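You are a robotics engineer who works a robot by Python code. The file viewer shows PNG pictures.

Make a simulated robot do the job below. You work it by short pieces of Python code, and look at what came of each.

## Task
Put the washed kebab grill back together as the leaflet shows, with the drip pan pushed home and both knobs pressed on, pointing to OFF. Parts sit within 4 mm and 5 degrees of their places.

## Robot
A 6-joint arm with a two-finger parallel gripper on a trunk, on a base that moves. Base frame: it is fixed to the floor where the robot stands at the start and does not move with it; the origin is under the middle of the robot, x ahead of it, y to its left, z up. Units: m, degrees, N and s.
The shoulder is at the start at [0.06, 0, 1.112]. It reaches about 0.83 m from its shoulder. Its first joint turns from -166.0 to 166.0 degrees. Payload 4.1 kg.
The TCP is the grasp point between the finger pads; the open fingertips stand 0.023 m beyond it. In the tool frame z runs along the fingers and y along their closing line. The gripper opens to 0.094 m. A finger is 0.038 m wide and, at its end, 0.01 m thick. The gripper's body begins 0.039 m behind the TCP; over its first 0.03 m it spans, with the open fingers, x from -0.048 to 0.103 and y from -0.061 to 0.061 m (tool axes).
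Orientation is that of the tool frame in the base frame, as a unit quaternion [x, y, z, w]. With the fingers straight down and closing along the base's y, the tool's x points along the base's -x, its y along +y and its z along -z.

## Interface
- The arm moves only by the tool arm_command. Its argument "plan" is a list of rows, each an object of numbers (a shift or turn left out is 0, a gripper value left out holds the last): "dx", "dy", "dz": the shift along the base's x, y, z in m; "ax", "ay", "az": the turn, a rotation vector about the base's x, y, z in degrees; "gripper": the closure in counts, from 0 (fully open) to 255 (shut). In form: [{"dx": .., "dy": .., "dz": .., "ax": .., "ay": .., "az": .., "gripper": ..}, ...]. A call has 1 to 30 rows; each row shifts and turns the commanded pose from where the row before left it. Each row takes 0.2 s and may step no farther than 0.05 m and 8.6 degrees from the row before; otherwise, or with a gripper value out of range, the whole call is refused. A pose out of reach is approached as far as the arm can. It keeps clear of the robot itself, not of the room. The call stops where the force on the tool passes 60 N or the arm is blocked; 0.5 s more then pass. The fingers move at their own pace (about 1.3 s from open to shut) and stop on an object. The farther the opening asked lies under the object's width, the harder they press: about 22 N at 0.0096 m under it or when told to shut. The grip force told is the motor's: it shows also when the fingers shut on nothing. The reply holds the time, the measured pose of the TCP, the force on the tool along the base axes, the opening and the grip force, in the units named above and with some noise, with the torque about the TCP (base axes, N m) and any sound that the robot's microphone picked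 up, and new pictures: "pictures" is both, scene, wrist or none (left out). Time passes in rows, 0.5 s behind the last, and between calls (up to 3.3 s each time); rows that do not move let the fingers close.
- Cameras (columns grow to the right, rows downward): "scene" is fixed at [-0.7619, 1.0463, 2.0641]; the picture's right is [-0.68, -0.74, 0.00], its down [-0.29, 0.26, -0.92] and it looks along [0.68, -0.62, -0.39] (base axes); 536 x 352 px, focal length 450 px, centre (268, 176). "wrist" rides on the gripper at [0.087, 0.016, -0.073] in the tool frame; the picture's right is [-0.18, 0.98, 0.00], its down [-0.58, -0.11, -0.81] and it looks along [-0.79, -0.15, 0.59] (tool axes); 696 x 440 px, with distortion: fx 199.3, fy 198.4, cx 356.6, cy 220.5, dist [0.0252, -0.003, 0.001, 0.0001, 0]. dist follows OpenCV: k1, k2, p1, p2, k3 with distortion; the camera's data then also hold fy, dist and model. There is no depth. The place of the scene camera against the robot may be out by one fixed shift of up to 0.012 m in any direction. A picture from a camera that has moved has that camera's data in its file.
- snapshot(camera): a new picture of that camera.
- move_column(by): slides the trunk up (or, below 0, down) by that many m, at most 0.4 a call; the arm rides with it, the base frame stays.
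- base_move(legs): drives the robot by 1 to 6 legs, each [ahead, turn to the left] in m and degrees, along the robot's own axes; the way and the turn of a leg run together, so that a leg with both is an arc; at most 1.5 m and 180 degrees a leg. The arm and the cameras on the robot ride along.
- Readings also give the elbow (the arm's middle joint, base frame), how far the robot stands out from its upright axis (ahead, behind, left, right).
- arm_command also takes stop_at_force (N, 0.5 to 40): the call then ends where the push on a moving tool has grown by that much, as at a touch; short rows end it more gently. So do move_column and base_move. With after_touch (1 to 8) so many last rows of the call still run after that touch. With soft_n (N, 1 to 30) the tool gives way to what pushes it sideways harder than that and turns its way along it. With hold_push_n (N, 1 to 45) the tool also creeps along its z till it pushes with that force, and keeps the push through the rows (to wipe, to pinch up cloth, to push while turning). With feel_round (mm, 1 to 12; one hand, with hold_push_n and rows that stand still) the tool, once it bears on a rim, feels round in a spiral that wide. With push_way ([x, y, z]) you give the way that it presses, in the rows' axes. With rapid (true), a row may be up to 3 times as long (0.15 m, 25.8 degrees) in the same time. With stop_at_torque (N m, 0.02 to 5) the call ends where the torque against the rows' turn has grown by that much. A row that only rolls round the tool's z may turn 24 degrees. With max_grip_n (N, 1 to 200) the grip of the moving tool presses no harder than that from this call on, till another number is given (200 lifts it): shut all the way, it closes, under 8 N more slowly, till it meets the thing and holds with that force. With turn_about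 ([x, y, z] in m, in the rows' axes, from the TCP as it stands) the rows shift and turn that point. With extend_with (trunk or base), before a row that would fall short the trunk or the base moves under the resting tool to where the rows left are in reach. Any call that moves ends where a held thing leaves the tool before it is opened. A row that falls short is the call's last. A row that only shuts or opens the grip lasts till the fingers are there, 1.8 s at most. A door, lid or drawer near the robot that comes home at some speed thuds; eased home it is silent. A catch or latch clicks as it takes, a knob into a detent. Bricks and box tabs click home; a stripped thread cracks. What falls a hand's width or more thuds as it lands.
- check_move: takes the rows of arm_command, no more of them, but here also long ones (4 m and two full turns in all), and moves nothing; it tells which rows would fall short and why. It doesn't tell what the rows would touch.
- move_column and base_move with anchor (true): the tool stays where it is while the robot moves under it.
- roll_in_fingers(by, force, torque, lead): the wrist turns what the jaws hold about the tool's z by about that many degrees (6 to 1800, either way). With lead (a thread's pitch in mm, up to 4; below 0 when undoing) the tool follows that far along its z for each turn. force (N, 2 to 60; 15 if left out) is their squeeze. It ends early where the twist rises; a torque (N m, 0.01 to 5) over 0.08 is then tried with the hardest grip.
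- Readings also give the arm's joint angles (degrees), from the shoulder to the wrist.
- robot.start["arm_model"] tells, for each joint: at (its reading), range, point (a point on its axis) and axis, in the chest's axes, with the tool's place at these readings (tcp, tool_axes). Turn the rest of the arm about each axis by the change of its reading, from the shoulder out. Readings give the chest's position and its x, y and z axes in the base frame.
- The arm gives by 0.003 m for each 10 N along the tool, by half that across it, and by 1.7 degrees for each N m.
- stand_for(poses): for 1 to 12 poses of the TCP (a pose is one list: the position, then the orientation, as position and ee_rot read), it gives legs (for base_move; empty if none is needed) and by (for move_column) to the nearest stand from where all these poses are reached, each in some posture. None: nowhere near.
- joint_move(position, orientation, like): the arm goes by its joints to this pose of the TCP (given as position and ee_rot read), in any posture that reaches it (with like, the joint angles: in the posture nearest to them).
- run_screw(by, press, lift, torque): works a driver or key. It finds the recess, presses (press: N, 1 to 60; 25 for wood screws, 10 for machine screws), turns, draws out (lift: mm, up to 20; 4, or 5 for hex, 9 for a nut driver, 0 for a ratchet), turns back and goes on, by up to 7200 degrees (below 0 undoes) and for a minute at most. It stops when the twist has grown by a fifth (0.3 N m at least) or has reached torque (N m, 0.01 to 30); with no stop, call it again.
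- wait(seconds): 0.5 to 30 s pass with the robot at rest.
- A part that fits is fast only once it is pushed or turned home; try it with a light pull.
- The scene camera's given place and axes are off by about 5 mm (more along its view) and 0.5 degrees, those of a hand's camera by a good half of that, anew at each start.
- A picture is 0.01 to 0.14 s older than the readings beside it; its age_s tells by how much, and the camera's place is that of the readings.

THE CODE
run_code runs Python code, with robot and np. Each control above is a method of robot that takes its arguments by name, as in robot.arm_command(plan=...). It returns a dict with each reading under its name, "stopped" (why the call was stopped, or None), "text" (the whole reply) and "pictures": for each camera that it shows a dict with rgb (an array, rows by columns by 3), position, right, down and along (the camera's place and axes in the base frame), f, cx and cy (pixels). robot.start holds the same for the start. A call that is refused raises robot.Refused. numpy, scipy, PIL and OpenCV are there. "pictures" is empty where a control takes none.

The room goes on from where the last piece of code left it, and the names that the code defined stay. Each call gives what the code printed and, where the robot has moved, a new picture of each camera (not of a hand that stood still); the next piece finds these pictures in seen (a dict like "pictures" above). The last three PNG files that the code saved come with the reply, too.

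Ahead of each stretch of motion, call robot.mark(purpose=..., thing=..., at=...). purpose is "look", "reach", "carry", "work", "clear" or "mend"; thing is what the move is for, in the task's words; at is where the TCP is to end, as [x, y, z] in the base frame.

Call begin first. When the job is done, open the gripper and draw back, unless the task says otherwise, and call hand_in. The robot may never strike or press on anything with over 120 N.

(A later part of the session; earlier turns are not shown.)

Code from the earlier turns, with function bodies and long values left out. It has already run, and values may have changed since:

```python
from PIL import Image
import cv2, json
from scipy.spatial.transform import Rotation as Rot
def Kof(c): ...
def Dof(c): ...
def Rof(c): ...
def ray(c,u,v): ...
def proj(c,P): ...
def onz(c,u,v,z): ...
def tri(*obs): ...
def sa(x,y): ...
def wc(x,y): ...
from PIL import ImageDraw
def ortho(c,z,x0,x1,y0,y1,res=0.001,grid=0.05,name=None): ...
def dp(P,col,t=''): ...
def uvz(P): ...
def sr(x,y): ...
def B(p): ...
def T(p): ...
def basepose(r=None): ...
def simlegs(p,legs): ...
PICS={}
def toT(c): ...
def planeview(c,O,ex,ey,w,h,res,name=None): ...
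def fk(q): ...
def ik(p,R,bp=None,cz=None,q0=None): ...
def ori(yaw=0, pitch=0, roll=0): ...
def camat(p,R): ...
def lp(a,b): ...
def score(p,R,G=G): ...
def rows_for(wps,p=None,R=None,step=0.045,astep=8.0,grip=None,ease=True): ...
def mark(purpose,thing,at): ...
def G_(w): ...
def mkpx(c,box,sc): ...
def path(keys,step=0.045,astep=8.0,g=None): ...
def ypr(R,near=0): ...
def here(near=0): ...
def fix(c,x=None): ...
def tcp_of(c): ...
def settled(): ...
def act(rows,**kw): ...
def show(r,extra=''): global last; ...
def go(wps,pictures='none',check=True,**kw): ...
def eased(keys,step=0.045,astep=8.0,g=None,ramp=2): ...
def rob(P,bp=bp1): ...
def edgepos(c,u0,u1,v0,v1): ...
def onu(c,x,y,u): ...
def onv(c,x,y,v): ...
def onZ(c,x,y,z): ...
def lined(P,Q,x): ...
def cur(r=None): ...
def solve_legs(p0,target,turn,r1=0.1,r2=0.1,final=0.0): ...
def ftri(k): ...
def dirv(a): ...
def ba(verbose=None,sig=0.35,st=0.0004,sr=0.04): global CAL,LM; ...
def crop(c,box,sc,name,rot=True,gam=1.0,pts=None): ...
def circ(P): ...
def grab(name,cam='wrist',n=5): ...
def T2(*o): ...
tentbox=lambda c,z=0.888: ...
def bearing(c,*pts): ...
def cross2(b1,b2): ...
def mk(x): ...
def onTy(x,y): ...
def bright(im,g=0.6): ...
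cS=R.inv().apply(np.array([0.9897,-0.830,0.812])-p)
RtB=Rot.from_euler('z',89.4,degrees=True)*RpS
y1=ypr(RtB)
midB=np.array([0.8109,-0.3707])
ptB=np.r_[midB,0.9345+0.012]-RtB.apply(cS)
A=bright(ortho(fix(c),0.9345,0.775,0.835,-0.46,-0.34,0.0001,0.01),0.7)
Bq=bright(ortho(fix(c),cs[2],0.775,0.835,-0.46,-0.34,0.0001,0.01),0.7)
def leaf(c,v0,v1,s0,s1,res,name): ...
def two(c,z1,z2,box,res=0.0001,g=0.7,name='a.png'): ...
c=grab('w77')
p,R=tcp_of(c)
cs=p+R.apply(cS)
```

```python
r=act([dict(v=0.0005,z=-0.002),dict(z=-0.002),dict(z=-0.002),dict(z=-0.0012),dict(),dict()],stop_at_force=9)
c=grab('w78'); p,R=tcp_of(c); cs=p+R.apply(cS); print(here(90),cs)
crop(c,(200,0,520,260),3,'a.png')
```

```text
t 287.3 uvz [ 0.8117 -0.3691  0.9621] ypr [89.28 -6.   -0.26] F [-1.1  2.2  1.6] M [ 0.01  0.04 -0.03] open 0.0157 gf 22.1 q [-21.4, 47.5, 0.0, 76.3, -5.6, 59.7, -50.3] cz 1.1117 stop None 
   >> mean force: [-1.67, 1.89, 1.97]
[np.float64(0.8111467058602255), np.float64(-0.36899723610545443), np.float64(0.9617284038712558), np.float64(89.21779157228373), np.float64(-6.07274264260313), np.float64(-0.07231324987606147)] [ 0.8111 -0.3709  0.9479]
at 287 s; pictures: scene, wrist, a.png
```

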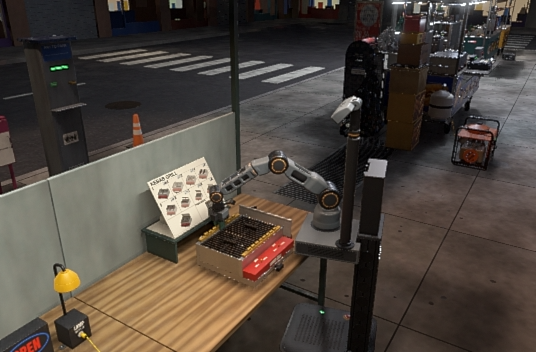

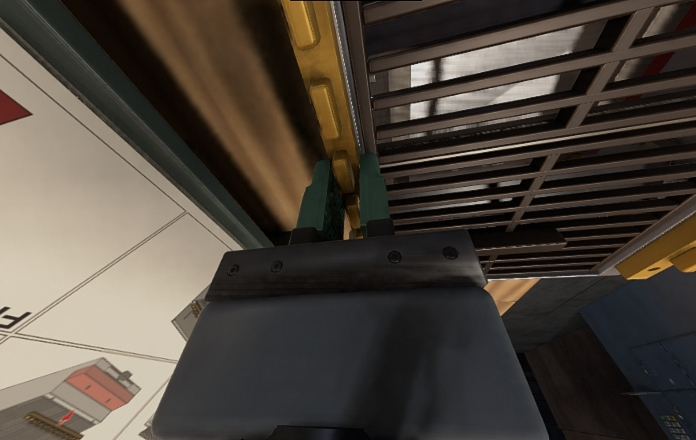

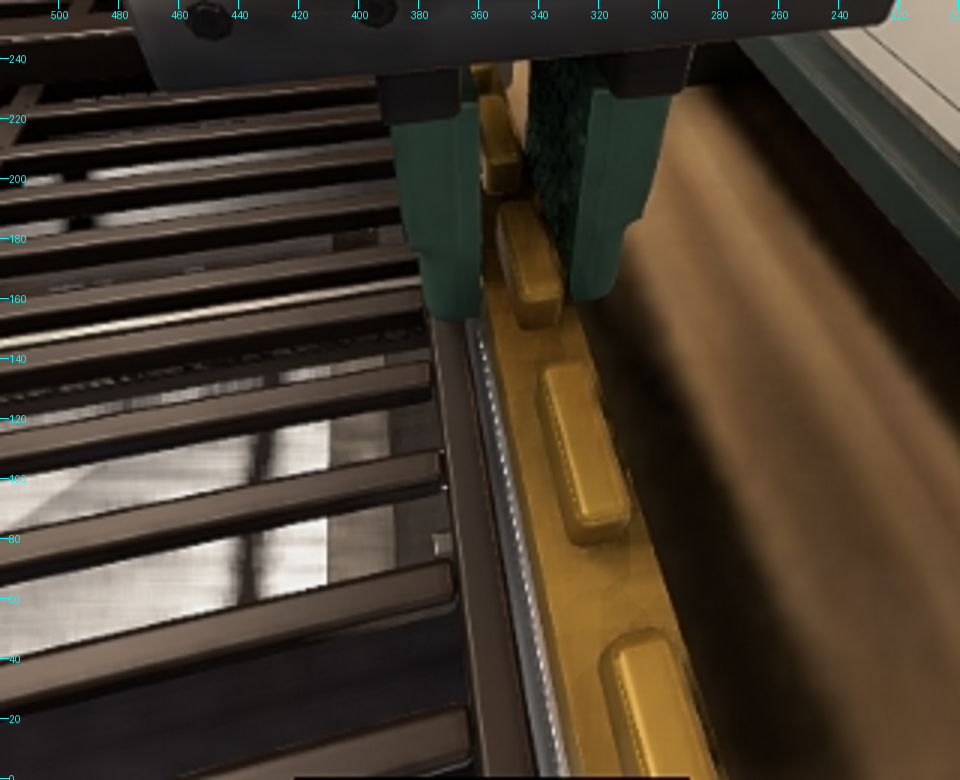

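```python
def orthoV(c,v,u0,u1,z0,z1,res,grid=0.01):
    us=np.arange(u0,u1,res); zs=np.arange(z1,z0,-res)
    Z,U=np.meshgrid(zs,us,indexing='ij')
    P=np.c_[U.ravel(),np.full(U.size,v),Z.ravel()]
    cc=fix(c); uv=proj(cc,P).astype(np.float32); uv[((P-cc['position'])@np.array(cc['along']))<0.01]=-10
    im=Image.fromarray(cv2.remap(c['rgb'],uv[:,0].reshape(U.shape),uv[:,1].reshape(U.shape),cv2.INTER_CUBIC)); im=bright(im,0.7); d=ImageDraw.Draw(im)
    for z in np.arange(np.ceil(z0/grid)*grid,z1,grid):
        r=(z1-z)/res; d.text((2,r-5),'%.2f'%z,fill=(0,255,255))
        for u in np.arange(np.ceil(u0/grid)*grid,u1,grid):
            x=(u-u0)/res; d.line([(x-2,r),(x+2,r)],fill=(0,255,255)); d.line([(x,r-2),(x,r+2)],fill=(0,255,255))
    for u in np.arange(np.ceil(u0/grid)*grid,u1,grid): d.text(((u-u0)/res-12,2),'%.2f'%u,fill=(0,255,255))
    return im
ims=[orthoV(PICS[k],-0.635,0.52,0.92,0.80,0.96,0.0004,0.02) for k in ('w59','w60','w71')]
Image.fromarray(np.vstack([np.asarray(i) for i in ims])).save('a.png')
ims=[orthoV(PICS[k],-0.635,0.52,0.92,0.80,0.96,0.0004,0.02) for k in ('w52','w61','w73')]
Image.fromarray(np.vstack([np.asarray(i) for i in ims])).save('b.png')
for k in ('w59','w60','w71','w52','w61','w73'): print(k,fix(PICS[k])['position'])
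crop(PICS['w61'],(430,0,560,110),8,'c.png',gam=0.7)
```

```text
w59 [ 0.4354 -0.8611  1.1273]
w60 [ 0.5947 -0.8205  1.1271]
w71 [ 0.9642 -0.9147  0.9966]
w52 [ 0.6068 -0.418   1.1014]
w61 [ 0.565  -0.6857  0.9905]
w73 [ 0.9671 -0.9079  0.9134]
at 287 s; pictures: a.png, b.png, c.png
```

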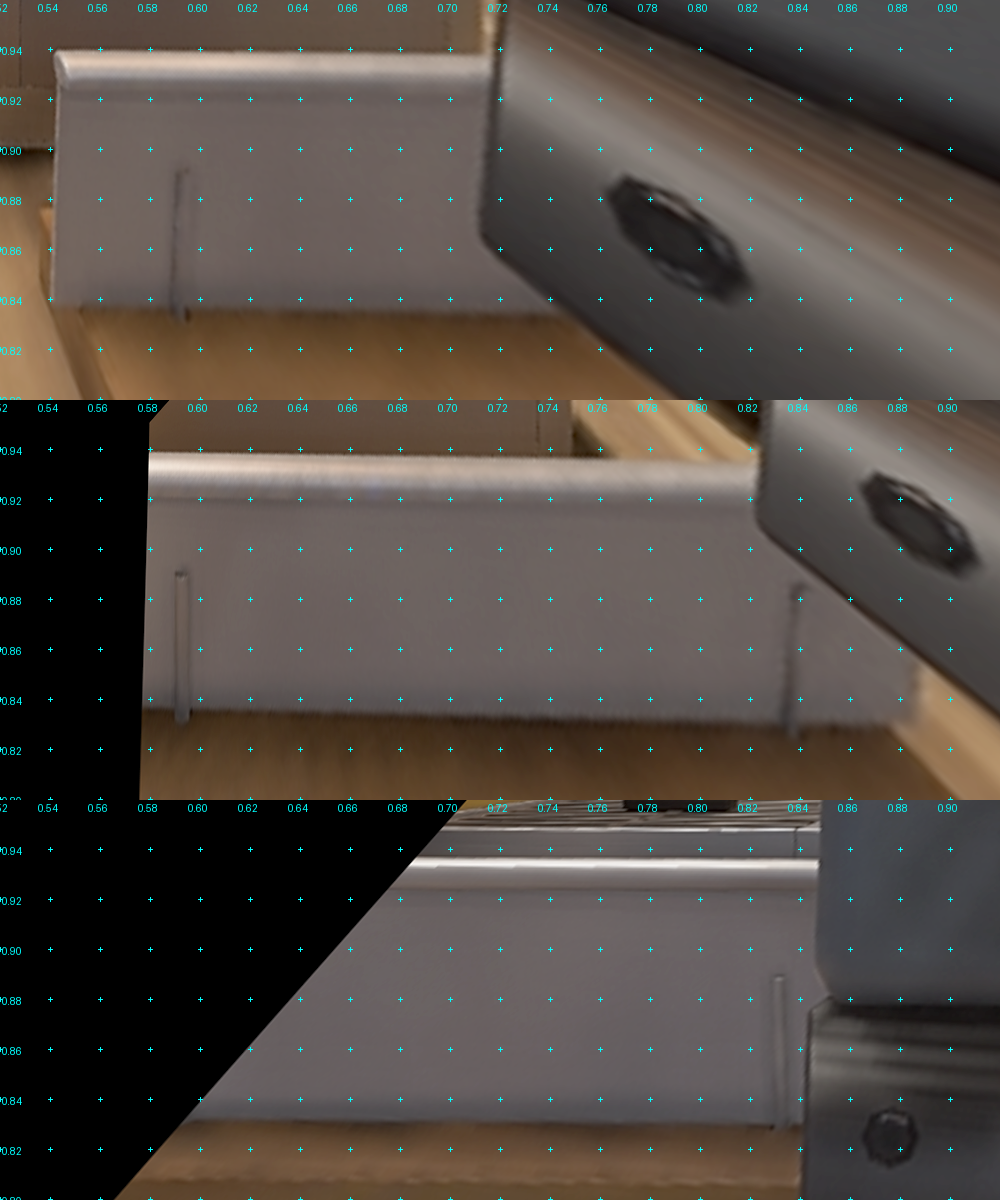

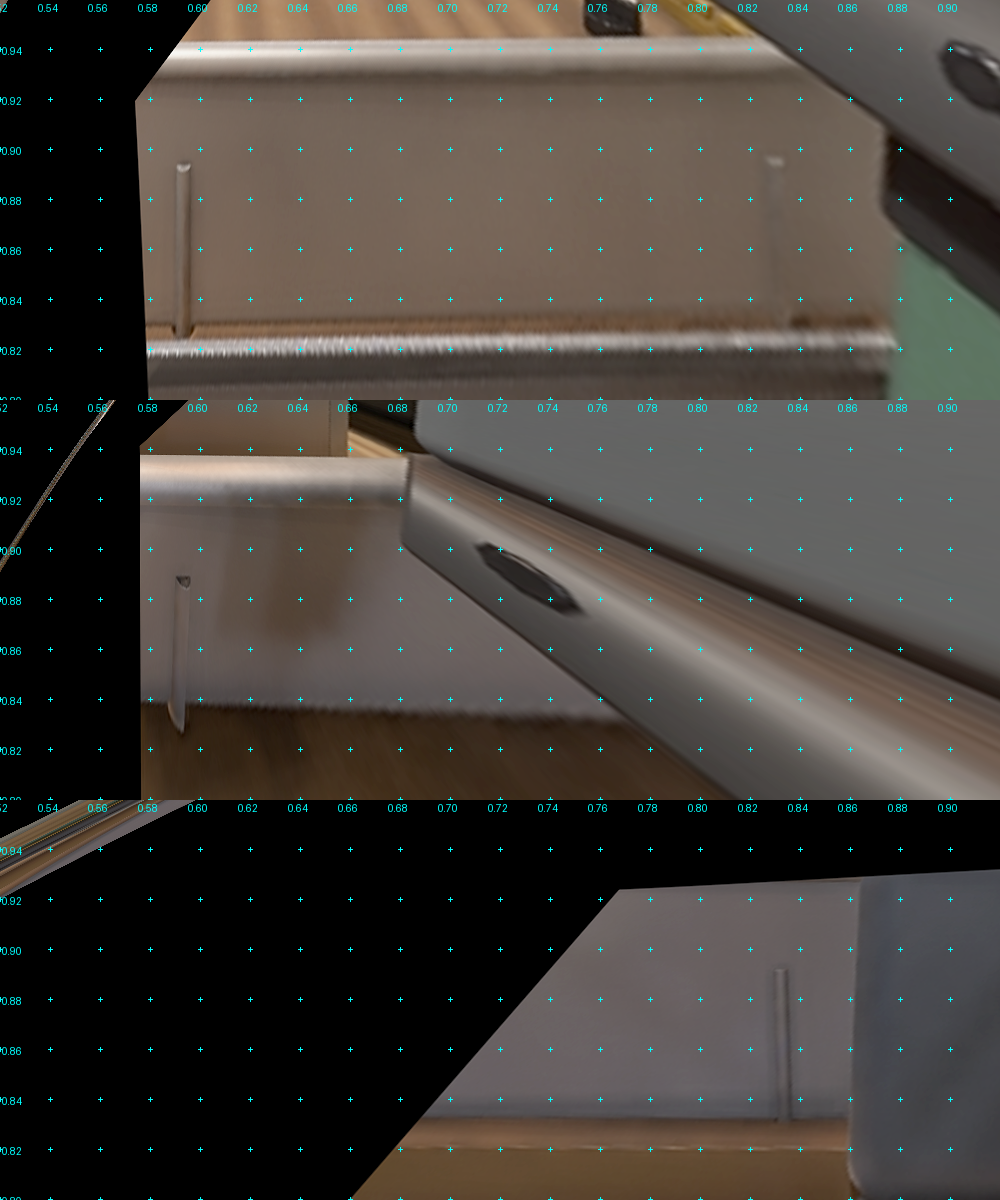

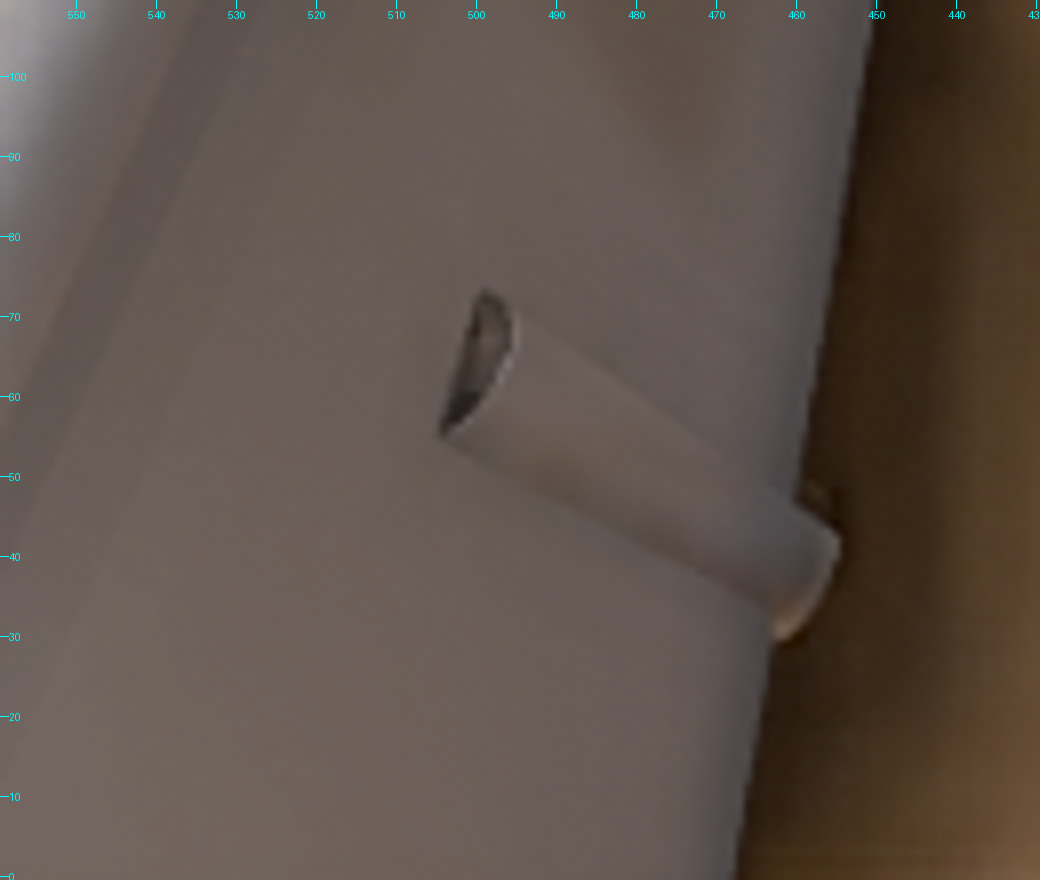

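```python
mark('clear','second skewer rest',[0.80,-0.40,1.025])
r=act([dict(g=G_(0.030))])
RG=Rot.from_euler('z',-0.75,degrees=True)*Rot.from_euler('x',3.6,degrees=True)*ori(0,-20,0); yG=ypr(RG); print(yG)
h=here(90)
r=go(eased([h,[h[0],h[1],0.99]+h[3:],[0.795,-0.42,1.03,80,-7,0]],step=0.04))
c1=grab('w79')
mark('reach','wind guard',[0.701,-0.640,0.93])
r=go(eased([here(90),[0.745,-0.55,1.035,38,-14,2],[0.706,-0.638,1.005,2,-19,3.5],[0.701,-0.643,0.98]+yG],g=G_(0.034)))
c=grab('w80'); print(here(0),fix(c)['position'])
crop(c1,(0,0,696,440),1.6,'a.png')
crop(c,(0,0,696,440),1.6,'b.png')
bright(ortho(fix(c),0.932,0.56,0.80,-0.68,-0.60,0.0002,0.01),0.8).save('c.png')
```

```text
t 288.7 uvz [ 0.8117 -0.369   0.962 ] ypr [89.28 -6.   -0.26] F [-1.  -0.3 -0.2] M [ 0.01  0.02 -0.02] open 0.0296 gf 0.1 q [-21.5, 47.5, 0.0, 76.4, -5.6, 59.7, -50.2] cz 1.1117 stop None 
   >> mean force: [0.01, 0.16, -0.4]
[np.float64(0.5592029749587817), np.float64(-19.958854850537996), np.float64(3.830372854876636)]
t 290.2 uvz [ 0.7949 -0.421   1.0277] ypr [79.84 -6.66 -0.15] F [-0.7 -0.4 -0.3] M [-0.   -0.01  0.01] open 0.0296 gf 0.0 q [-17.8, 35.0, 0.0, 86.1, -5.6, 63.4, -44.8] cz 1.1117 stop None 
t 293.2 uvz [ 0.7006 -0.6437  0.9835] ypr [  0.94 -20.05   3.96] F [-0.4  0.7 -0.5] M [-0.01 -0.01  0.03] open 0.0337 gf 0.2 q [11.7, 23.2, 0.0, 117.0, 5.3, 59.9, -0.7] cz 1.1117 stop None 
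[np.float64(0.7000925782649433), np.float64(-0.6452397742403765), np.float64(0.9834934669884724), np.float64(0.5859489746975591), np.float64(-20.170070864558987), np.float64(3.915905031909731)] [ 0.6437 -0.6307  1.0891]
at 293 s; pictures: scene, wrist, a.png, b.png, c.png
```

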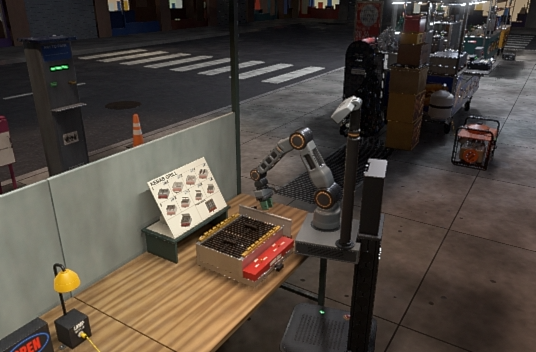

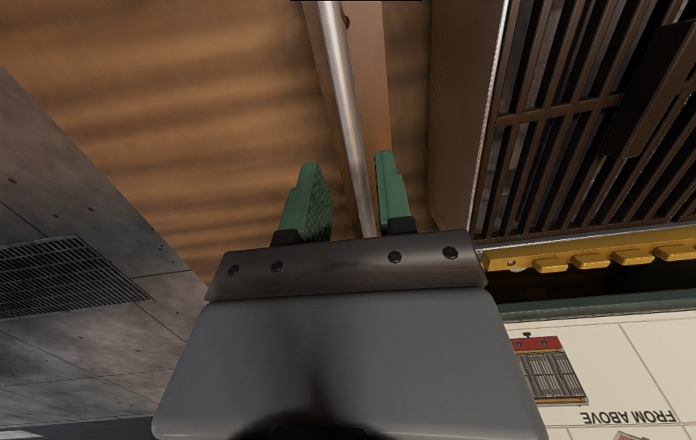

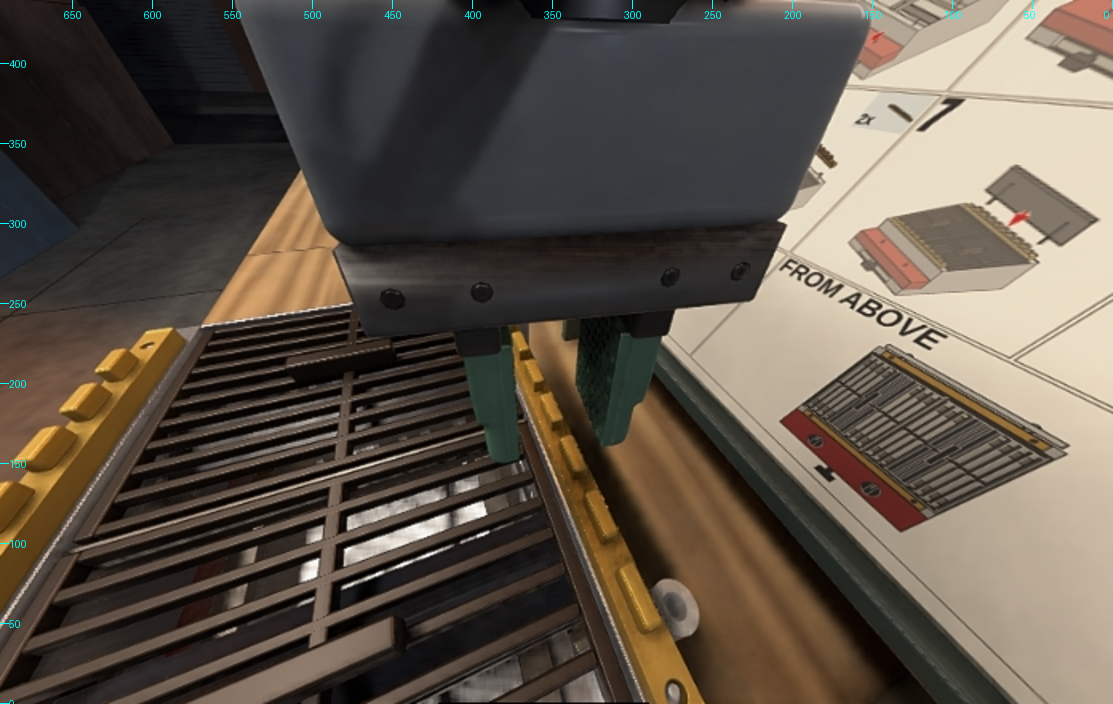

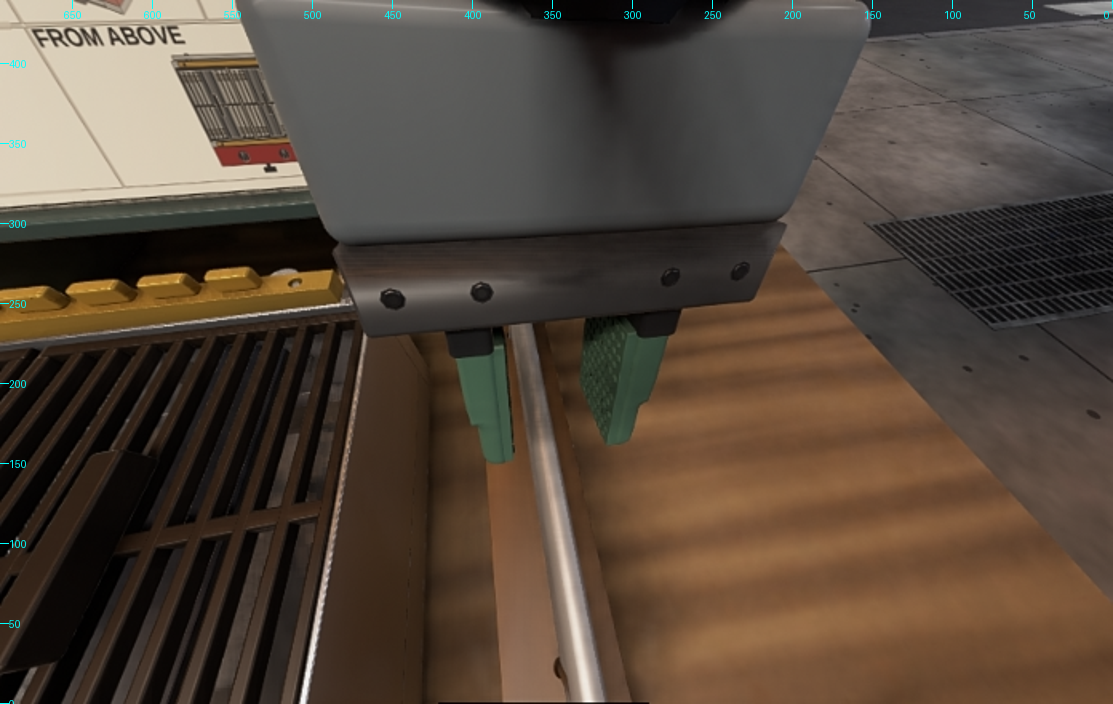

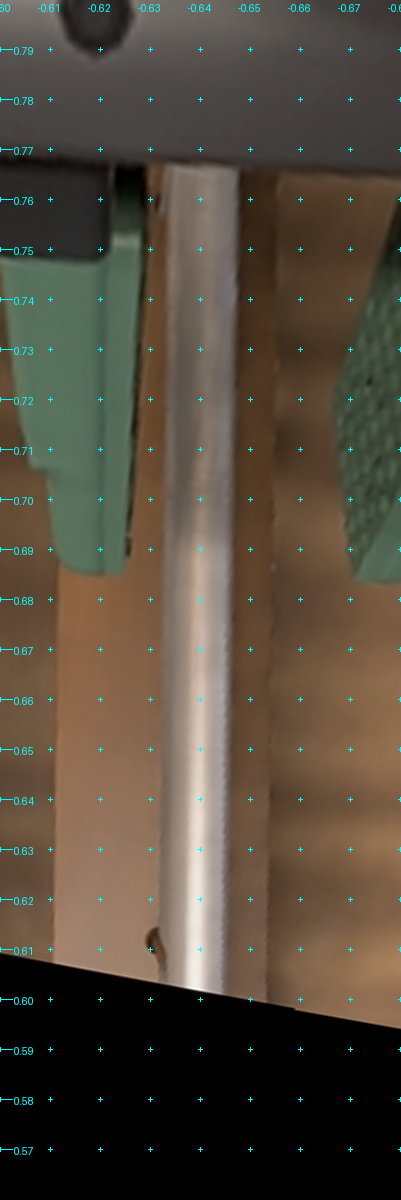

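```python
r=go([([0.701,-0.6415,0.952],RG,dict(step=0.016)),([0.701,-0.640,0.930],RG,dict(step=0.011))])
h=here(0); print(h)
c=grab('w81')
bright(ortho(fix(c),0.932,0.62,0.76,-0.68,-0.60,0.00015,0.01),0.8).save('c.png')
```

```text
t 294.6 uvz [ 0.7027 -0.639   0.9293] ypr [  0.9  -19.93   3.81] F [-0.9 -0.6  0.5] M [-0.    0.02 -0.01] open 0.0337 gf 0.0 q [10.8, 30.9, 0.0, 116.9, 6.1, 52.2, -0.9] cz 1.1117 stop None 
[np.float64(0.7019526379492732), np.float64(-0.6394950198719362), np.float64(0.9288226245749375), np.float64(0.6852818454970492), np.float64(-20.028077360899964), np.float64(3.9692358837796244)]
at 295 s; pictures: scene, wrist, c.png
```

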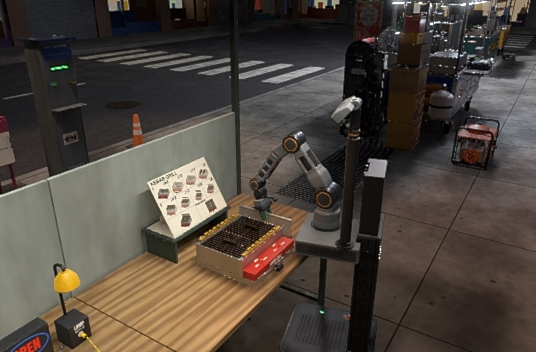

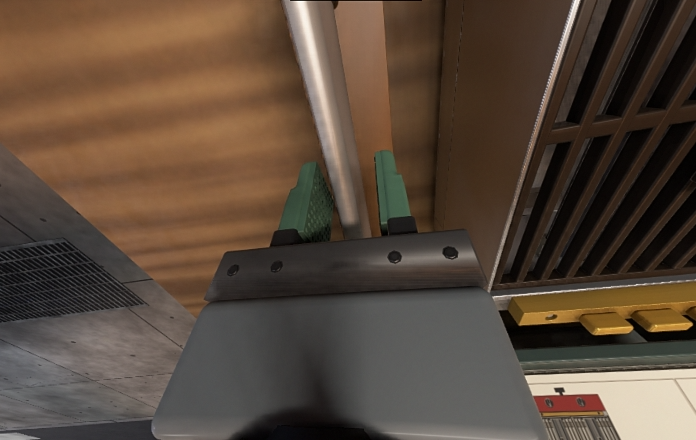

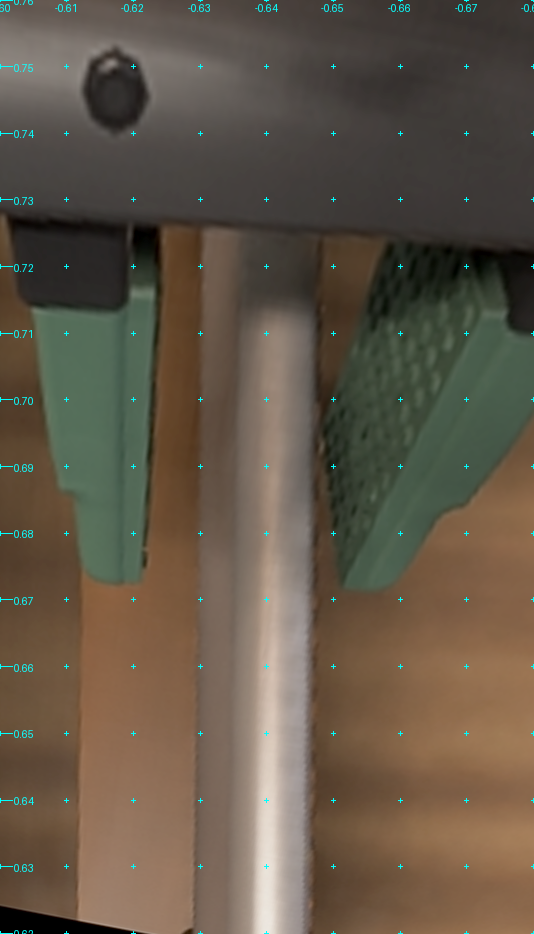

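```python
r=act([dict(g=255)])
c0=grab('w82'); h=here(0); print(h)
mark('carry','wind guard',[0.831,-0.382,1.033])
ax=np.array([0,-np.sin(np.radians(3.6)),np.cos(np.radians(3.6))]); p0=np.array(h[:3])
r=go([(p0+ax*0.006,None,dict(step=0.006)),(p0+ax*0.045,None,dict(step=0.013))])
c=grab('w83'); print(here(0))
crop(c0,(260,0,420,120),6,'a.png',gam=0.8);crop(c,(260,0,420,120),6,'b.png',gam=0.8)
```

```text
t 295.6 uvz [ 0.7027 -0.6387  0.9292] ypr [  0.67 -20.06   3.79] F [ 0.2 -0.1  0.6] M [-0.03 -0.04 -0.03] open 0.0117 gf 21.8 q [10.8, 30.9, 0.0, 116.9, 6.2, 52.2, -0.9] cz 1.1117 stop None 
   >> mean force: [0.15, 0.01, -0.04]
[np.float64(0.7019247197127405), np.float64(-0.6392328040972466), np.float64(0.9287202654564991), np.float64(0.6012023336072131), np.float64(-20.02618663428566), np.float64(3.991653616193751)]
t 296.8 uvz [ 0.7018 -0.6425  0.9734] ypr [  0.8  -20.07   3.82] F [-0.3 -0.6 -5.4] M [ 0.01  0.07 -0.01] open 0.0116 gf 21.8 q [11.3, 24.5, 0.0, 117.0, 5.5, 58.5, -0.5] cz 1.1116 stop None 
[np.float64(0.7005606314359524), np.float64(-0.6421099962757735), np.float64(0.9728981913382372), np.float64(0.7716723523951144), np.float64(-20.157874245178586), np.float64(3.9540748842386337)]
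at 297 s; pictures: scene, wrist, a.png, b.png
```

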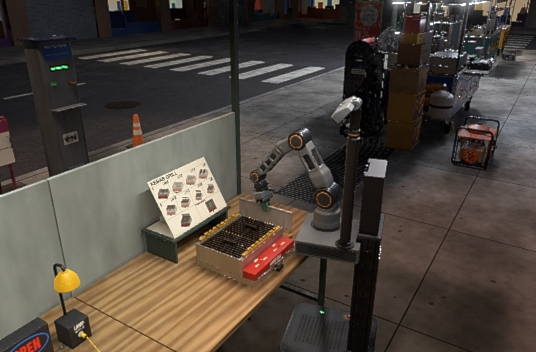

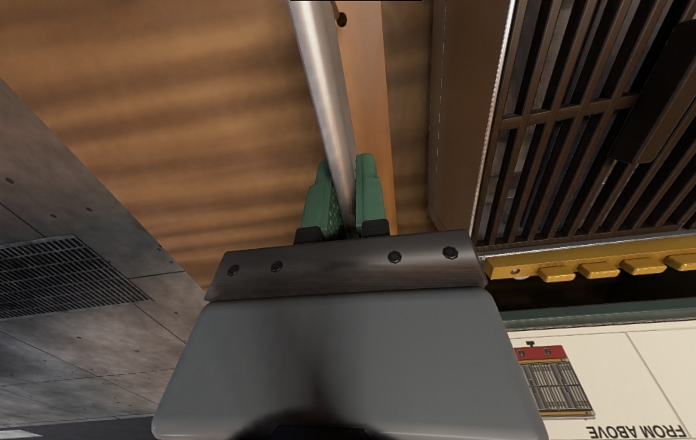

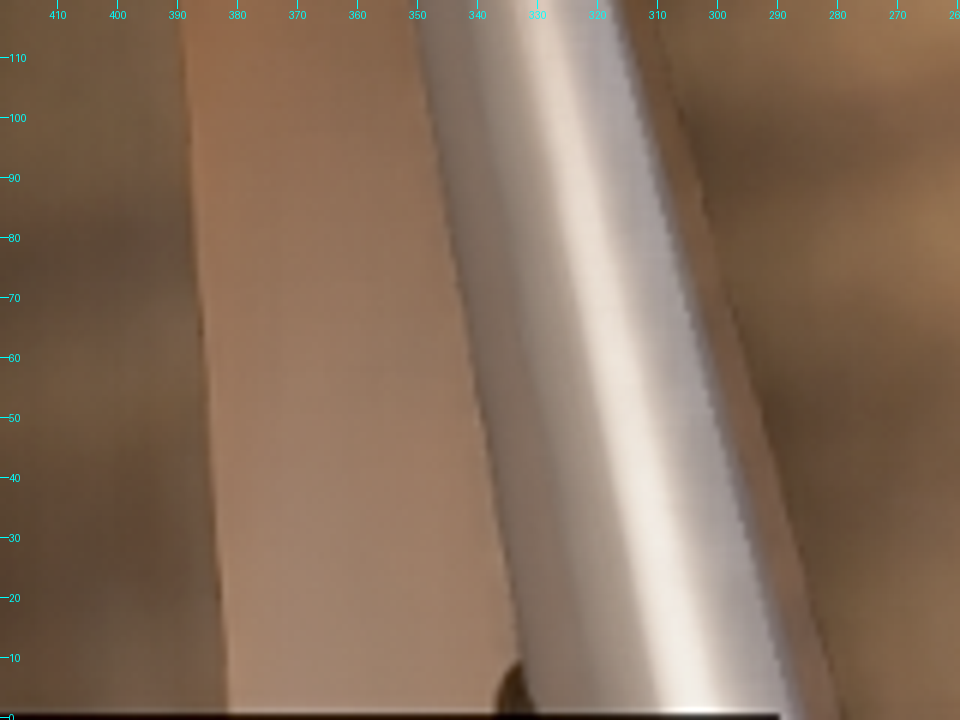

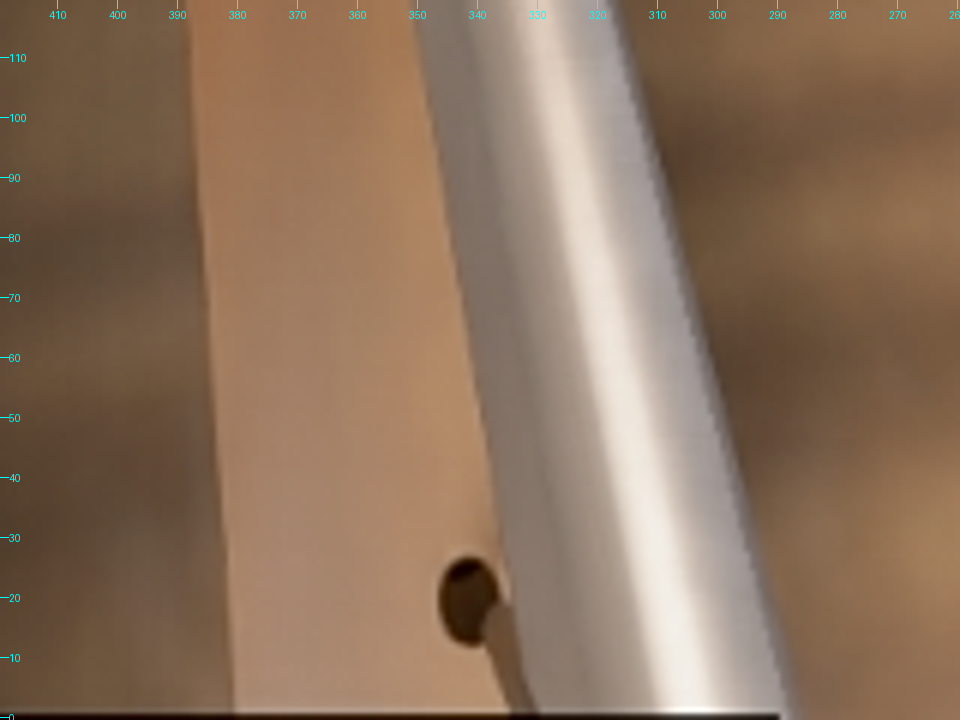

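```python
c=PICS['w83']; f=crop(c,(322,0,352,32),28,'a.png',gam=0.8)
p0,R0=tcp_of(PICS['w82']); p1,R1=tcp_of(c)
Rg0=Rot.from_euler('z',-0.75,degrees=True)*Rot.from_euler('x',3.6,degrees=True)
RpW=Rg0.inv()*R0   # tool in guard frame
def toolpt(P,p=p0,R=R0): return R.inv().apply(np.array(P)-p)
pegTop=np.array([0.593,-0.6363,0.8927])
for L_ in (0.06,0.08,0.085,0.09,0.095):
    P=pegTop+Rg0.apply([0,0,-L_]); Q=p1+R1.apply(toolpt(P)); print(L_,P,proj(fix(c),Q[None]))
print('stand hole',onZ(c,341.3,19.3,0.83),onZ(c,341.3,19.3,0.828))
print('plate edge',[onZ(PICS['w82'],x,y,0.833) for x,y in [(332.5,10),(350,118)]])
```

```text
0.06 [ 0.593  -0.6325  0.8328] [[331.2425   0.5905]]
0.08 [ 0.5931 -0.6313  0.8129] [[335.5245   9.6546]]
0.085 [ 0.5931 -0.631   0.8079] [[336.4559  11.6257]]
0.09 [ 0.5931 -0.6306  0.8029] [[337.34    13.4968]]
0.095 [ 0.5931 -0.6303  0.7979] [[338.1805  15.2752]]
stand hole [ 0.5916 -0.6318  0.83  ] [ 0.5911 -0.6319  0.828 ]
plate edge [array([ 0.5976, -0.6328,  0.833 ]), array([ 0.6657, -0.6344,  0.833 ])]
at 297 s; pictures: a.png
```

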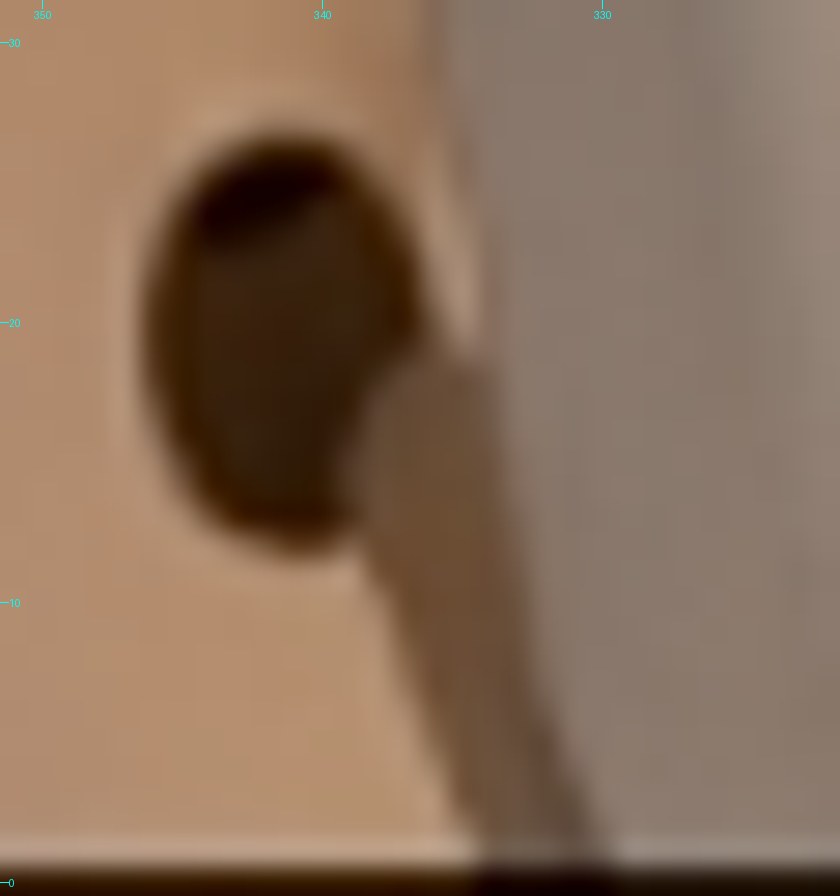

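```python
tipW=toolpt([0.593,-0.632,0.802])
RtW=Rot.from_euler('z',89.4,degrees=True)*RpW; y1=ypr(RtW)
sockR=np.array([0.8297,-0.4914,0.9359])
ptW=sockR-RtW.apply(tipW); print(tipW,ptW,y1, ik(ptW,RtW))
mark('carry','wind guard',ptW-[0,0,0.03])
r=go(eased([here(0),[0.702,-0.64,1.05,1,-20,2.5],[0.715,-0.60,1.105,14,-20,1],[0.765,-0.49,1.11,58,-20,0],[ptW[0]-0.004,ptW[1]-0.008,1.098]+y1,list(ptW+[0,0,0.008])+y1],step=0.04,astep=7,ramp=3))
c=grab('w84'); p,R=tcp_of(c); tip=p+R.apply(tipW); print(here(90),tip,fix(c)['position'],proj(fix(c),tip[None]))
crop(c,(0,0,696,440),1.6,'a.png'); crop(c,(310,0,370,50),16,'b.png')
bright(ortho(fix(c),0.9359,0.795,0.865,-0.51,-0.33,0.00015,0.01),0.8).save('c.png')
```

```text
[ 0.0589 -0.0025  0.1565] [ 0.8287 -0.3824  1.0627] [np.float64(89.43712808607084), np.float64(-20.069818474760638), np.float64(0.15964109450889286)] (array([-22.6,  47.4,   0. ,  60.2, -15.7,  85.3, -49.1]), 0.0)
t 301.0 uvz [ 0.8314 -0.3798  1.0702] ypr [ 89.61 -19.94  -0.39] F [ 0.9  0.1 -3.9] M [-0.06  0.04 -0.03] open 0.0116 gf 22.1 q [-22.7, 47.3, 0.0, 59.1, -15.9, 86.0, -49.6] cz 1.1117 stop None 
[np.float64(0.8307087941017605), np.float64(-0.3805724036998379), np.float64(1.0684185794885825), np.float64(89.57900065924665), np.float64(-20.00529333867853), np.float64(-0.2150735549138515)] [ 0.833  -0.4895  0.9415] [ 0.8094 -0.4374  1.1727] [[335.7957  14.1392]]
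at 301 s; pictures: scene, wrist, a.png, b.png, c.png
```

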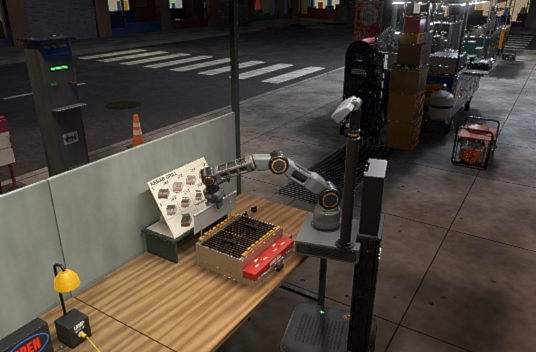

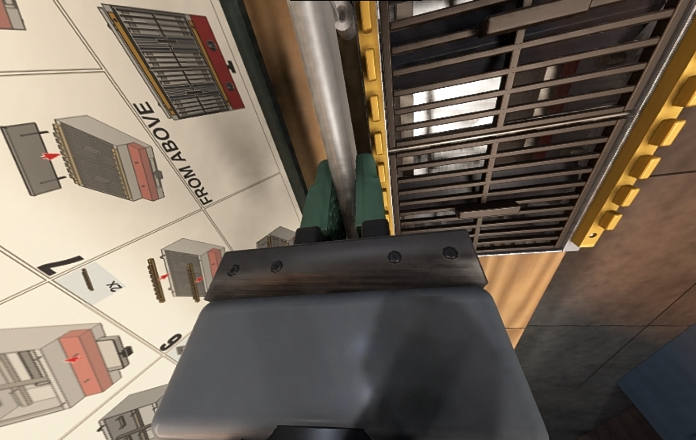

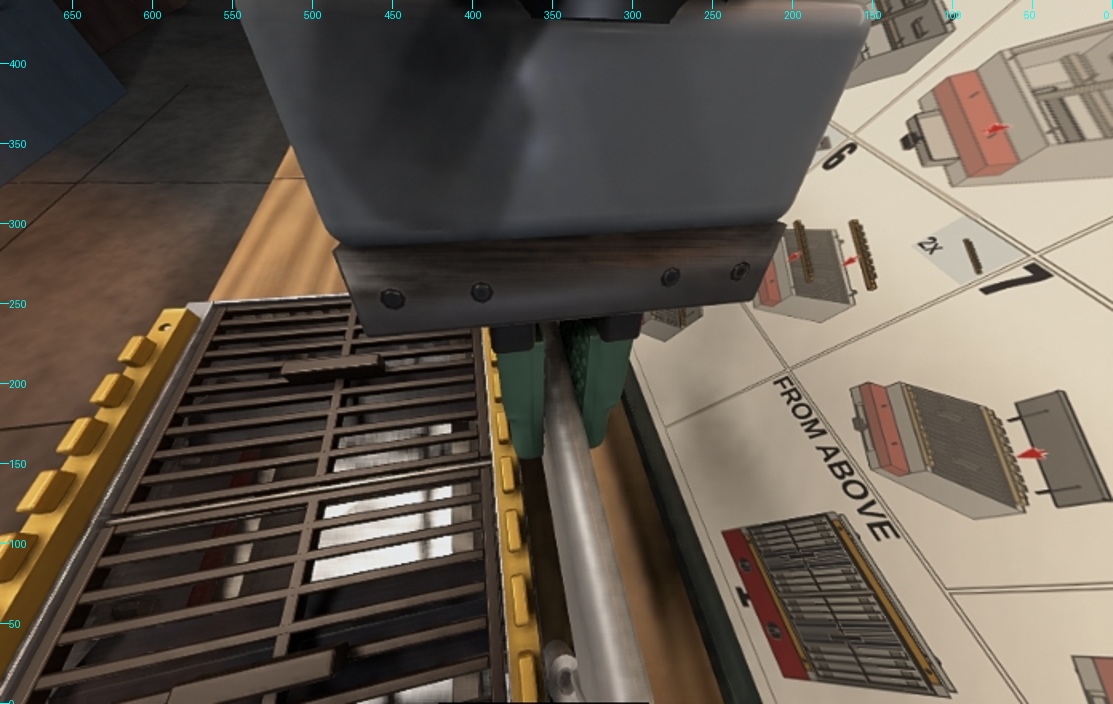

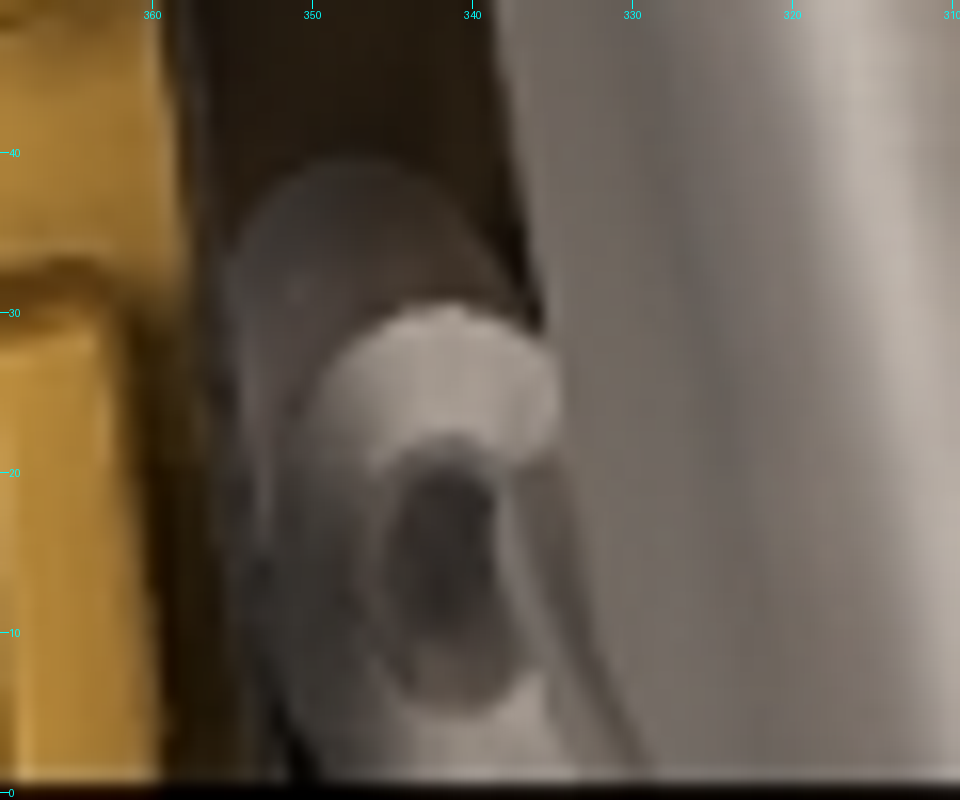

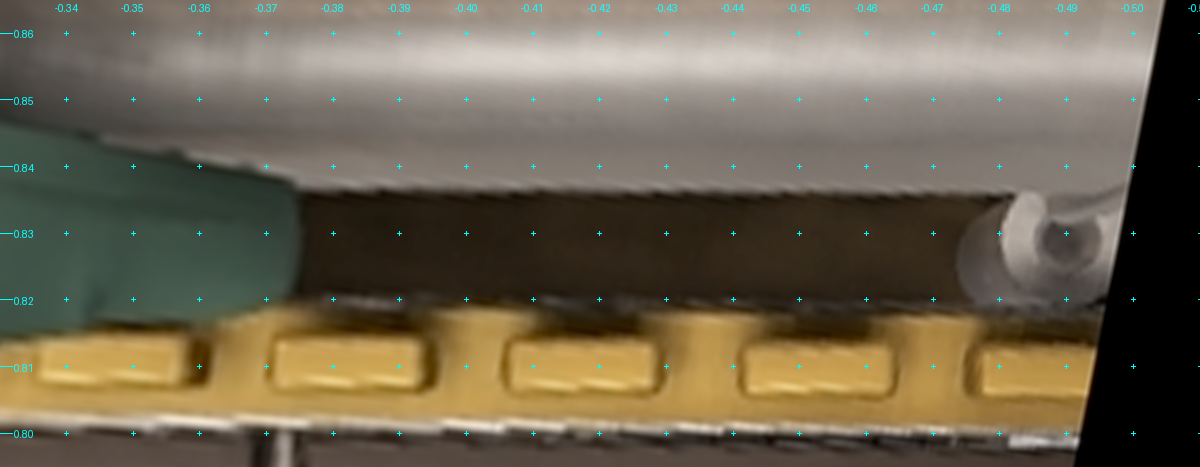

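```python
def subedge(c,row,x0,x1):
    a=c['rgb'][row-2:row+3,x0:x1].astype(float).mean(0); g=np.linalg.norm(np.diff(a,axis=0),axis=1); i=g.argmax()
    j=np.arange(max(i-1,0),min(i+2,len(g))); return x0+0.5+(j*g[j]).sum()/g[j].sum()
for k in ('w82','w83','w84'):
    c=PICS[k]; print(k,[round(subedge(c,r_,a,b),2) for r_,a,b in [(10,284,296),(60,296,308),(110,309,321),(45,333,343),(80,339,349),(115,345,354)]])
c=PICS['w84']; p,R=tcp_of(c)
zb=p[2]-0.0957
e=[onZ(c,subedge(c,r_,int(331+r_*0.16)-4,int(331+r_*0.16)+6),r_,zb) for r_ in range(45,150,10)]; e=np.array(e); print(e[:,:2].round(4)); k=np.polyfit(e[:,1],e[:,0],1); print('plate face',k,np.polyval(k,-0.4904),np.polyval(k,-0.2504),np.degrees(k[0]))
print('tip',onZ(c,335.2,16.3,0.9415),'socket',onZ(c,341.3,13.5,0.9359))
bright(ortho(fix(c),0.9359,0.78,0.84,-0.50,-0.25,0.0002,0.01),0.8).save('c.png')
crop(c,(325,0,355,32),28,'a.png',gam=1.0)
```

```text
w82 [np.float64(290.19), np.float64(303.21), np.float64(315.42), np.float64(338.49), np.float64(344.45), np.float64(350.34)]
w83 [np.float64(290.48), np.float64(303.28), np.float64(315.62), np.float64(338.51), np.float64(344.49), np.float64(350.44)]
w84 [np.float64(288.61), np.float64(303.69), np.float64(316.43), np.float64(338.17), np.float64(344.12), np.float64(349.95)]
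[[ 0.8319 -0.4664]
 [ 0.832  -0.4605]
 [ 0.832  -0.4544]
 [ 0.8321 -0.4481]
 [ 0.8321 -0.4413]
 [ 0.8321 -0.4343]
 [ 0.8321 -0.4269]
 [ 0.8324 -0.4192]
 [ 0.8323 -0.411 ]
 [ 0.8324 -0.4023]
 [ 0.8324 -0.3932]]
plate face [0.0067 0.8351] 0.8317763268963456 0.8333945975115158 0.3863336514970265
tip [ 0.8338 -0.4883  0.9415] socket [ 0.829  -0.4902  0.9359]
at 301 s; pictures: c.png, a.png
```

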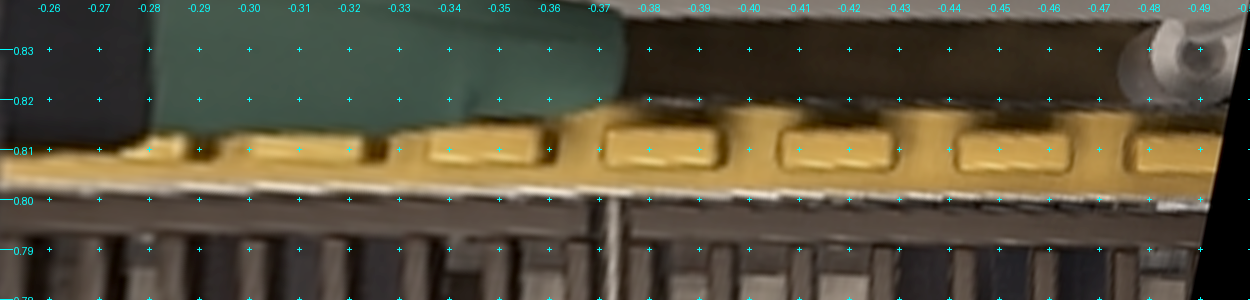

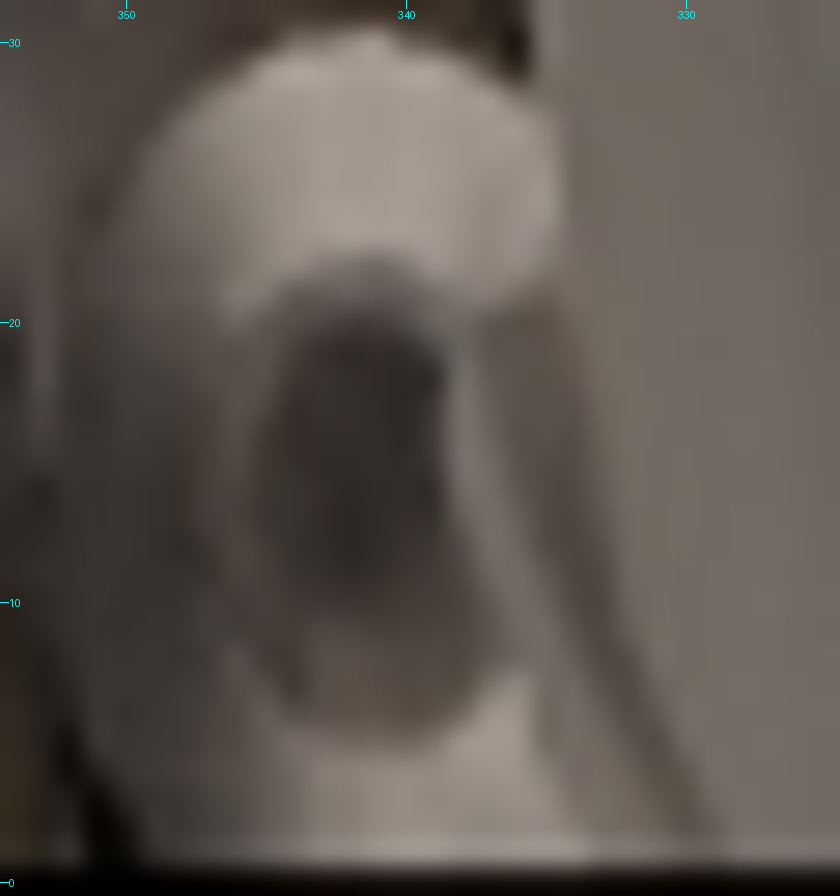

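```python
r=act([dict(u=-0.0031,v=-0.0012,z=-0.003,rot=[0,0.3,-0.3])],stop_at_force=5)
c=grab('w85'); p,R=tcp_of(c); tip=p+R.apply(tipW); print(here(90),tip)
crop(c,(325,0,355,32),28,'a.png',gam=1.0)
def plateline(c):
    p,R=tcp_of(c); zb=p[2]-0.0957
    e=np.array([onZ(c,subedge(c,r_,int(331+r_*0.16)-4,int(331+r_*0.16)+6),r_,zb) for r_ in range(45,150,10)]); k=np.polyfit(e[:,1],e[:,0],1); print('plate face',np.polyval(k,-0.4904),np.polyval(k,-0.2504),np.degrees(k[0]))
plateline(c)
bright(ortho(fix(c),0.9359,0.78,0.84,-0.50,-0.25,0.0002,0.01),0.8).save('c.png')
```

```text
t 301.6 uvz [ 0.8266 -0.3836  1.0674] ypr [ 89.25 -19.81  -0.06] F [-0.3  0.4 -5.1] M [-0.04  0.01  0.01] open 0.0116 gf 22.2 q [-22.5, 46.5, 0.0, 60.7, -15.5, 85.3, -49.1] cz 1.1117 stop None 
[np.float64(0.8268473288911556), np.float64(-0.38325074547945753), np.float64(1.067252755840316), np.float64(89.34721963754475), np.float64(-19.868089252395105), np.float64(0.1579801533803973)] [ 0.8277 -0.4918  0.94  ]
plate face 0.826678685231395 0.8298683561623669 0.7614778432510597
at 302 s; pictures: scene, wrist, a.png, c.png
```

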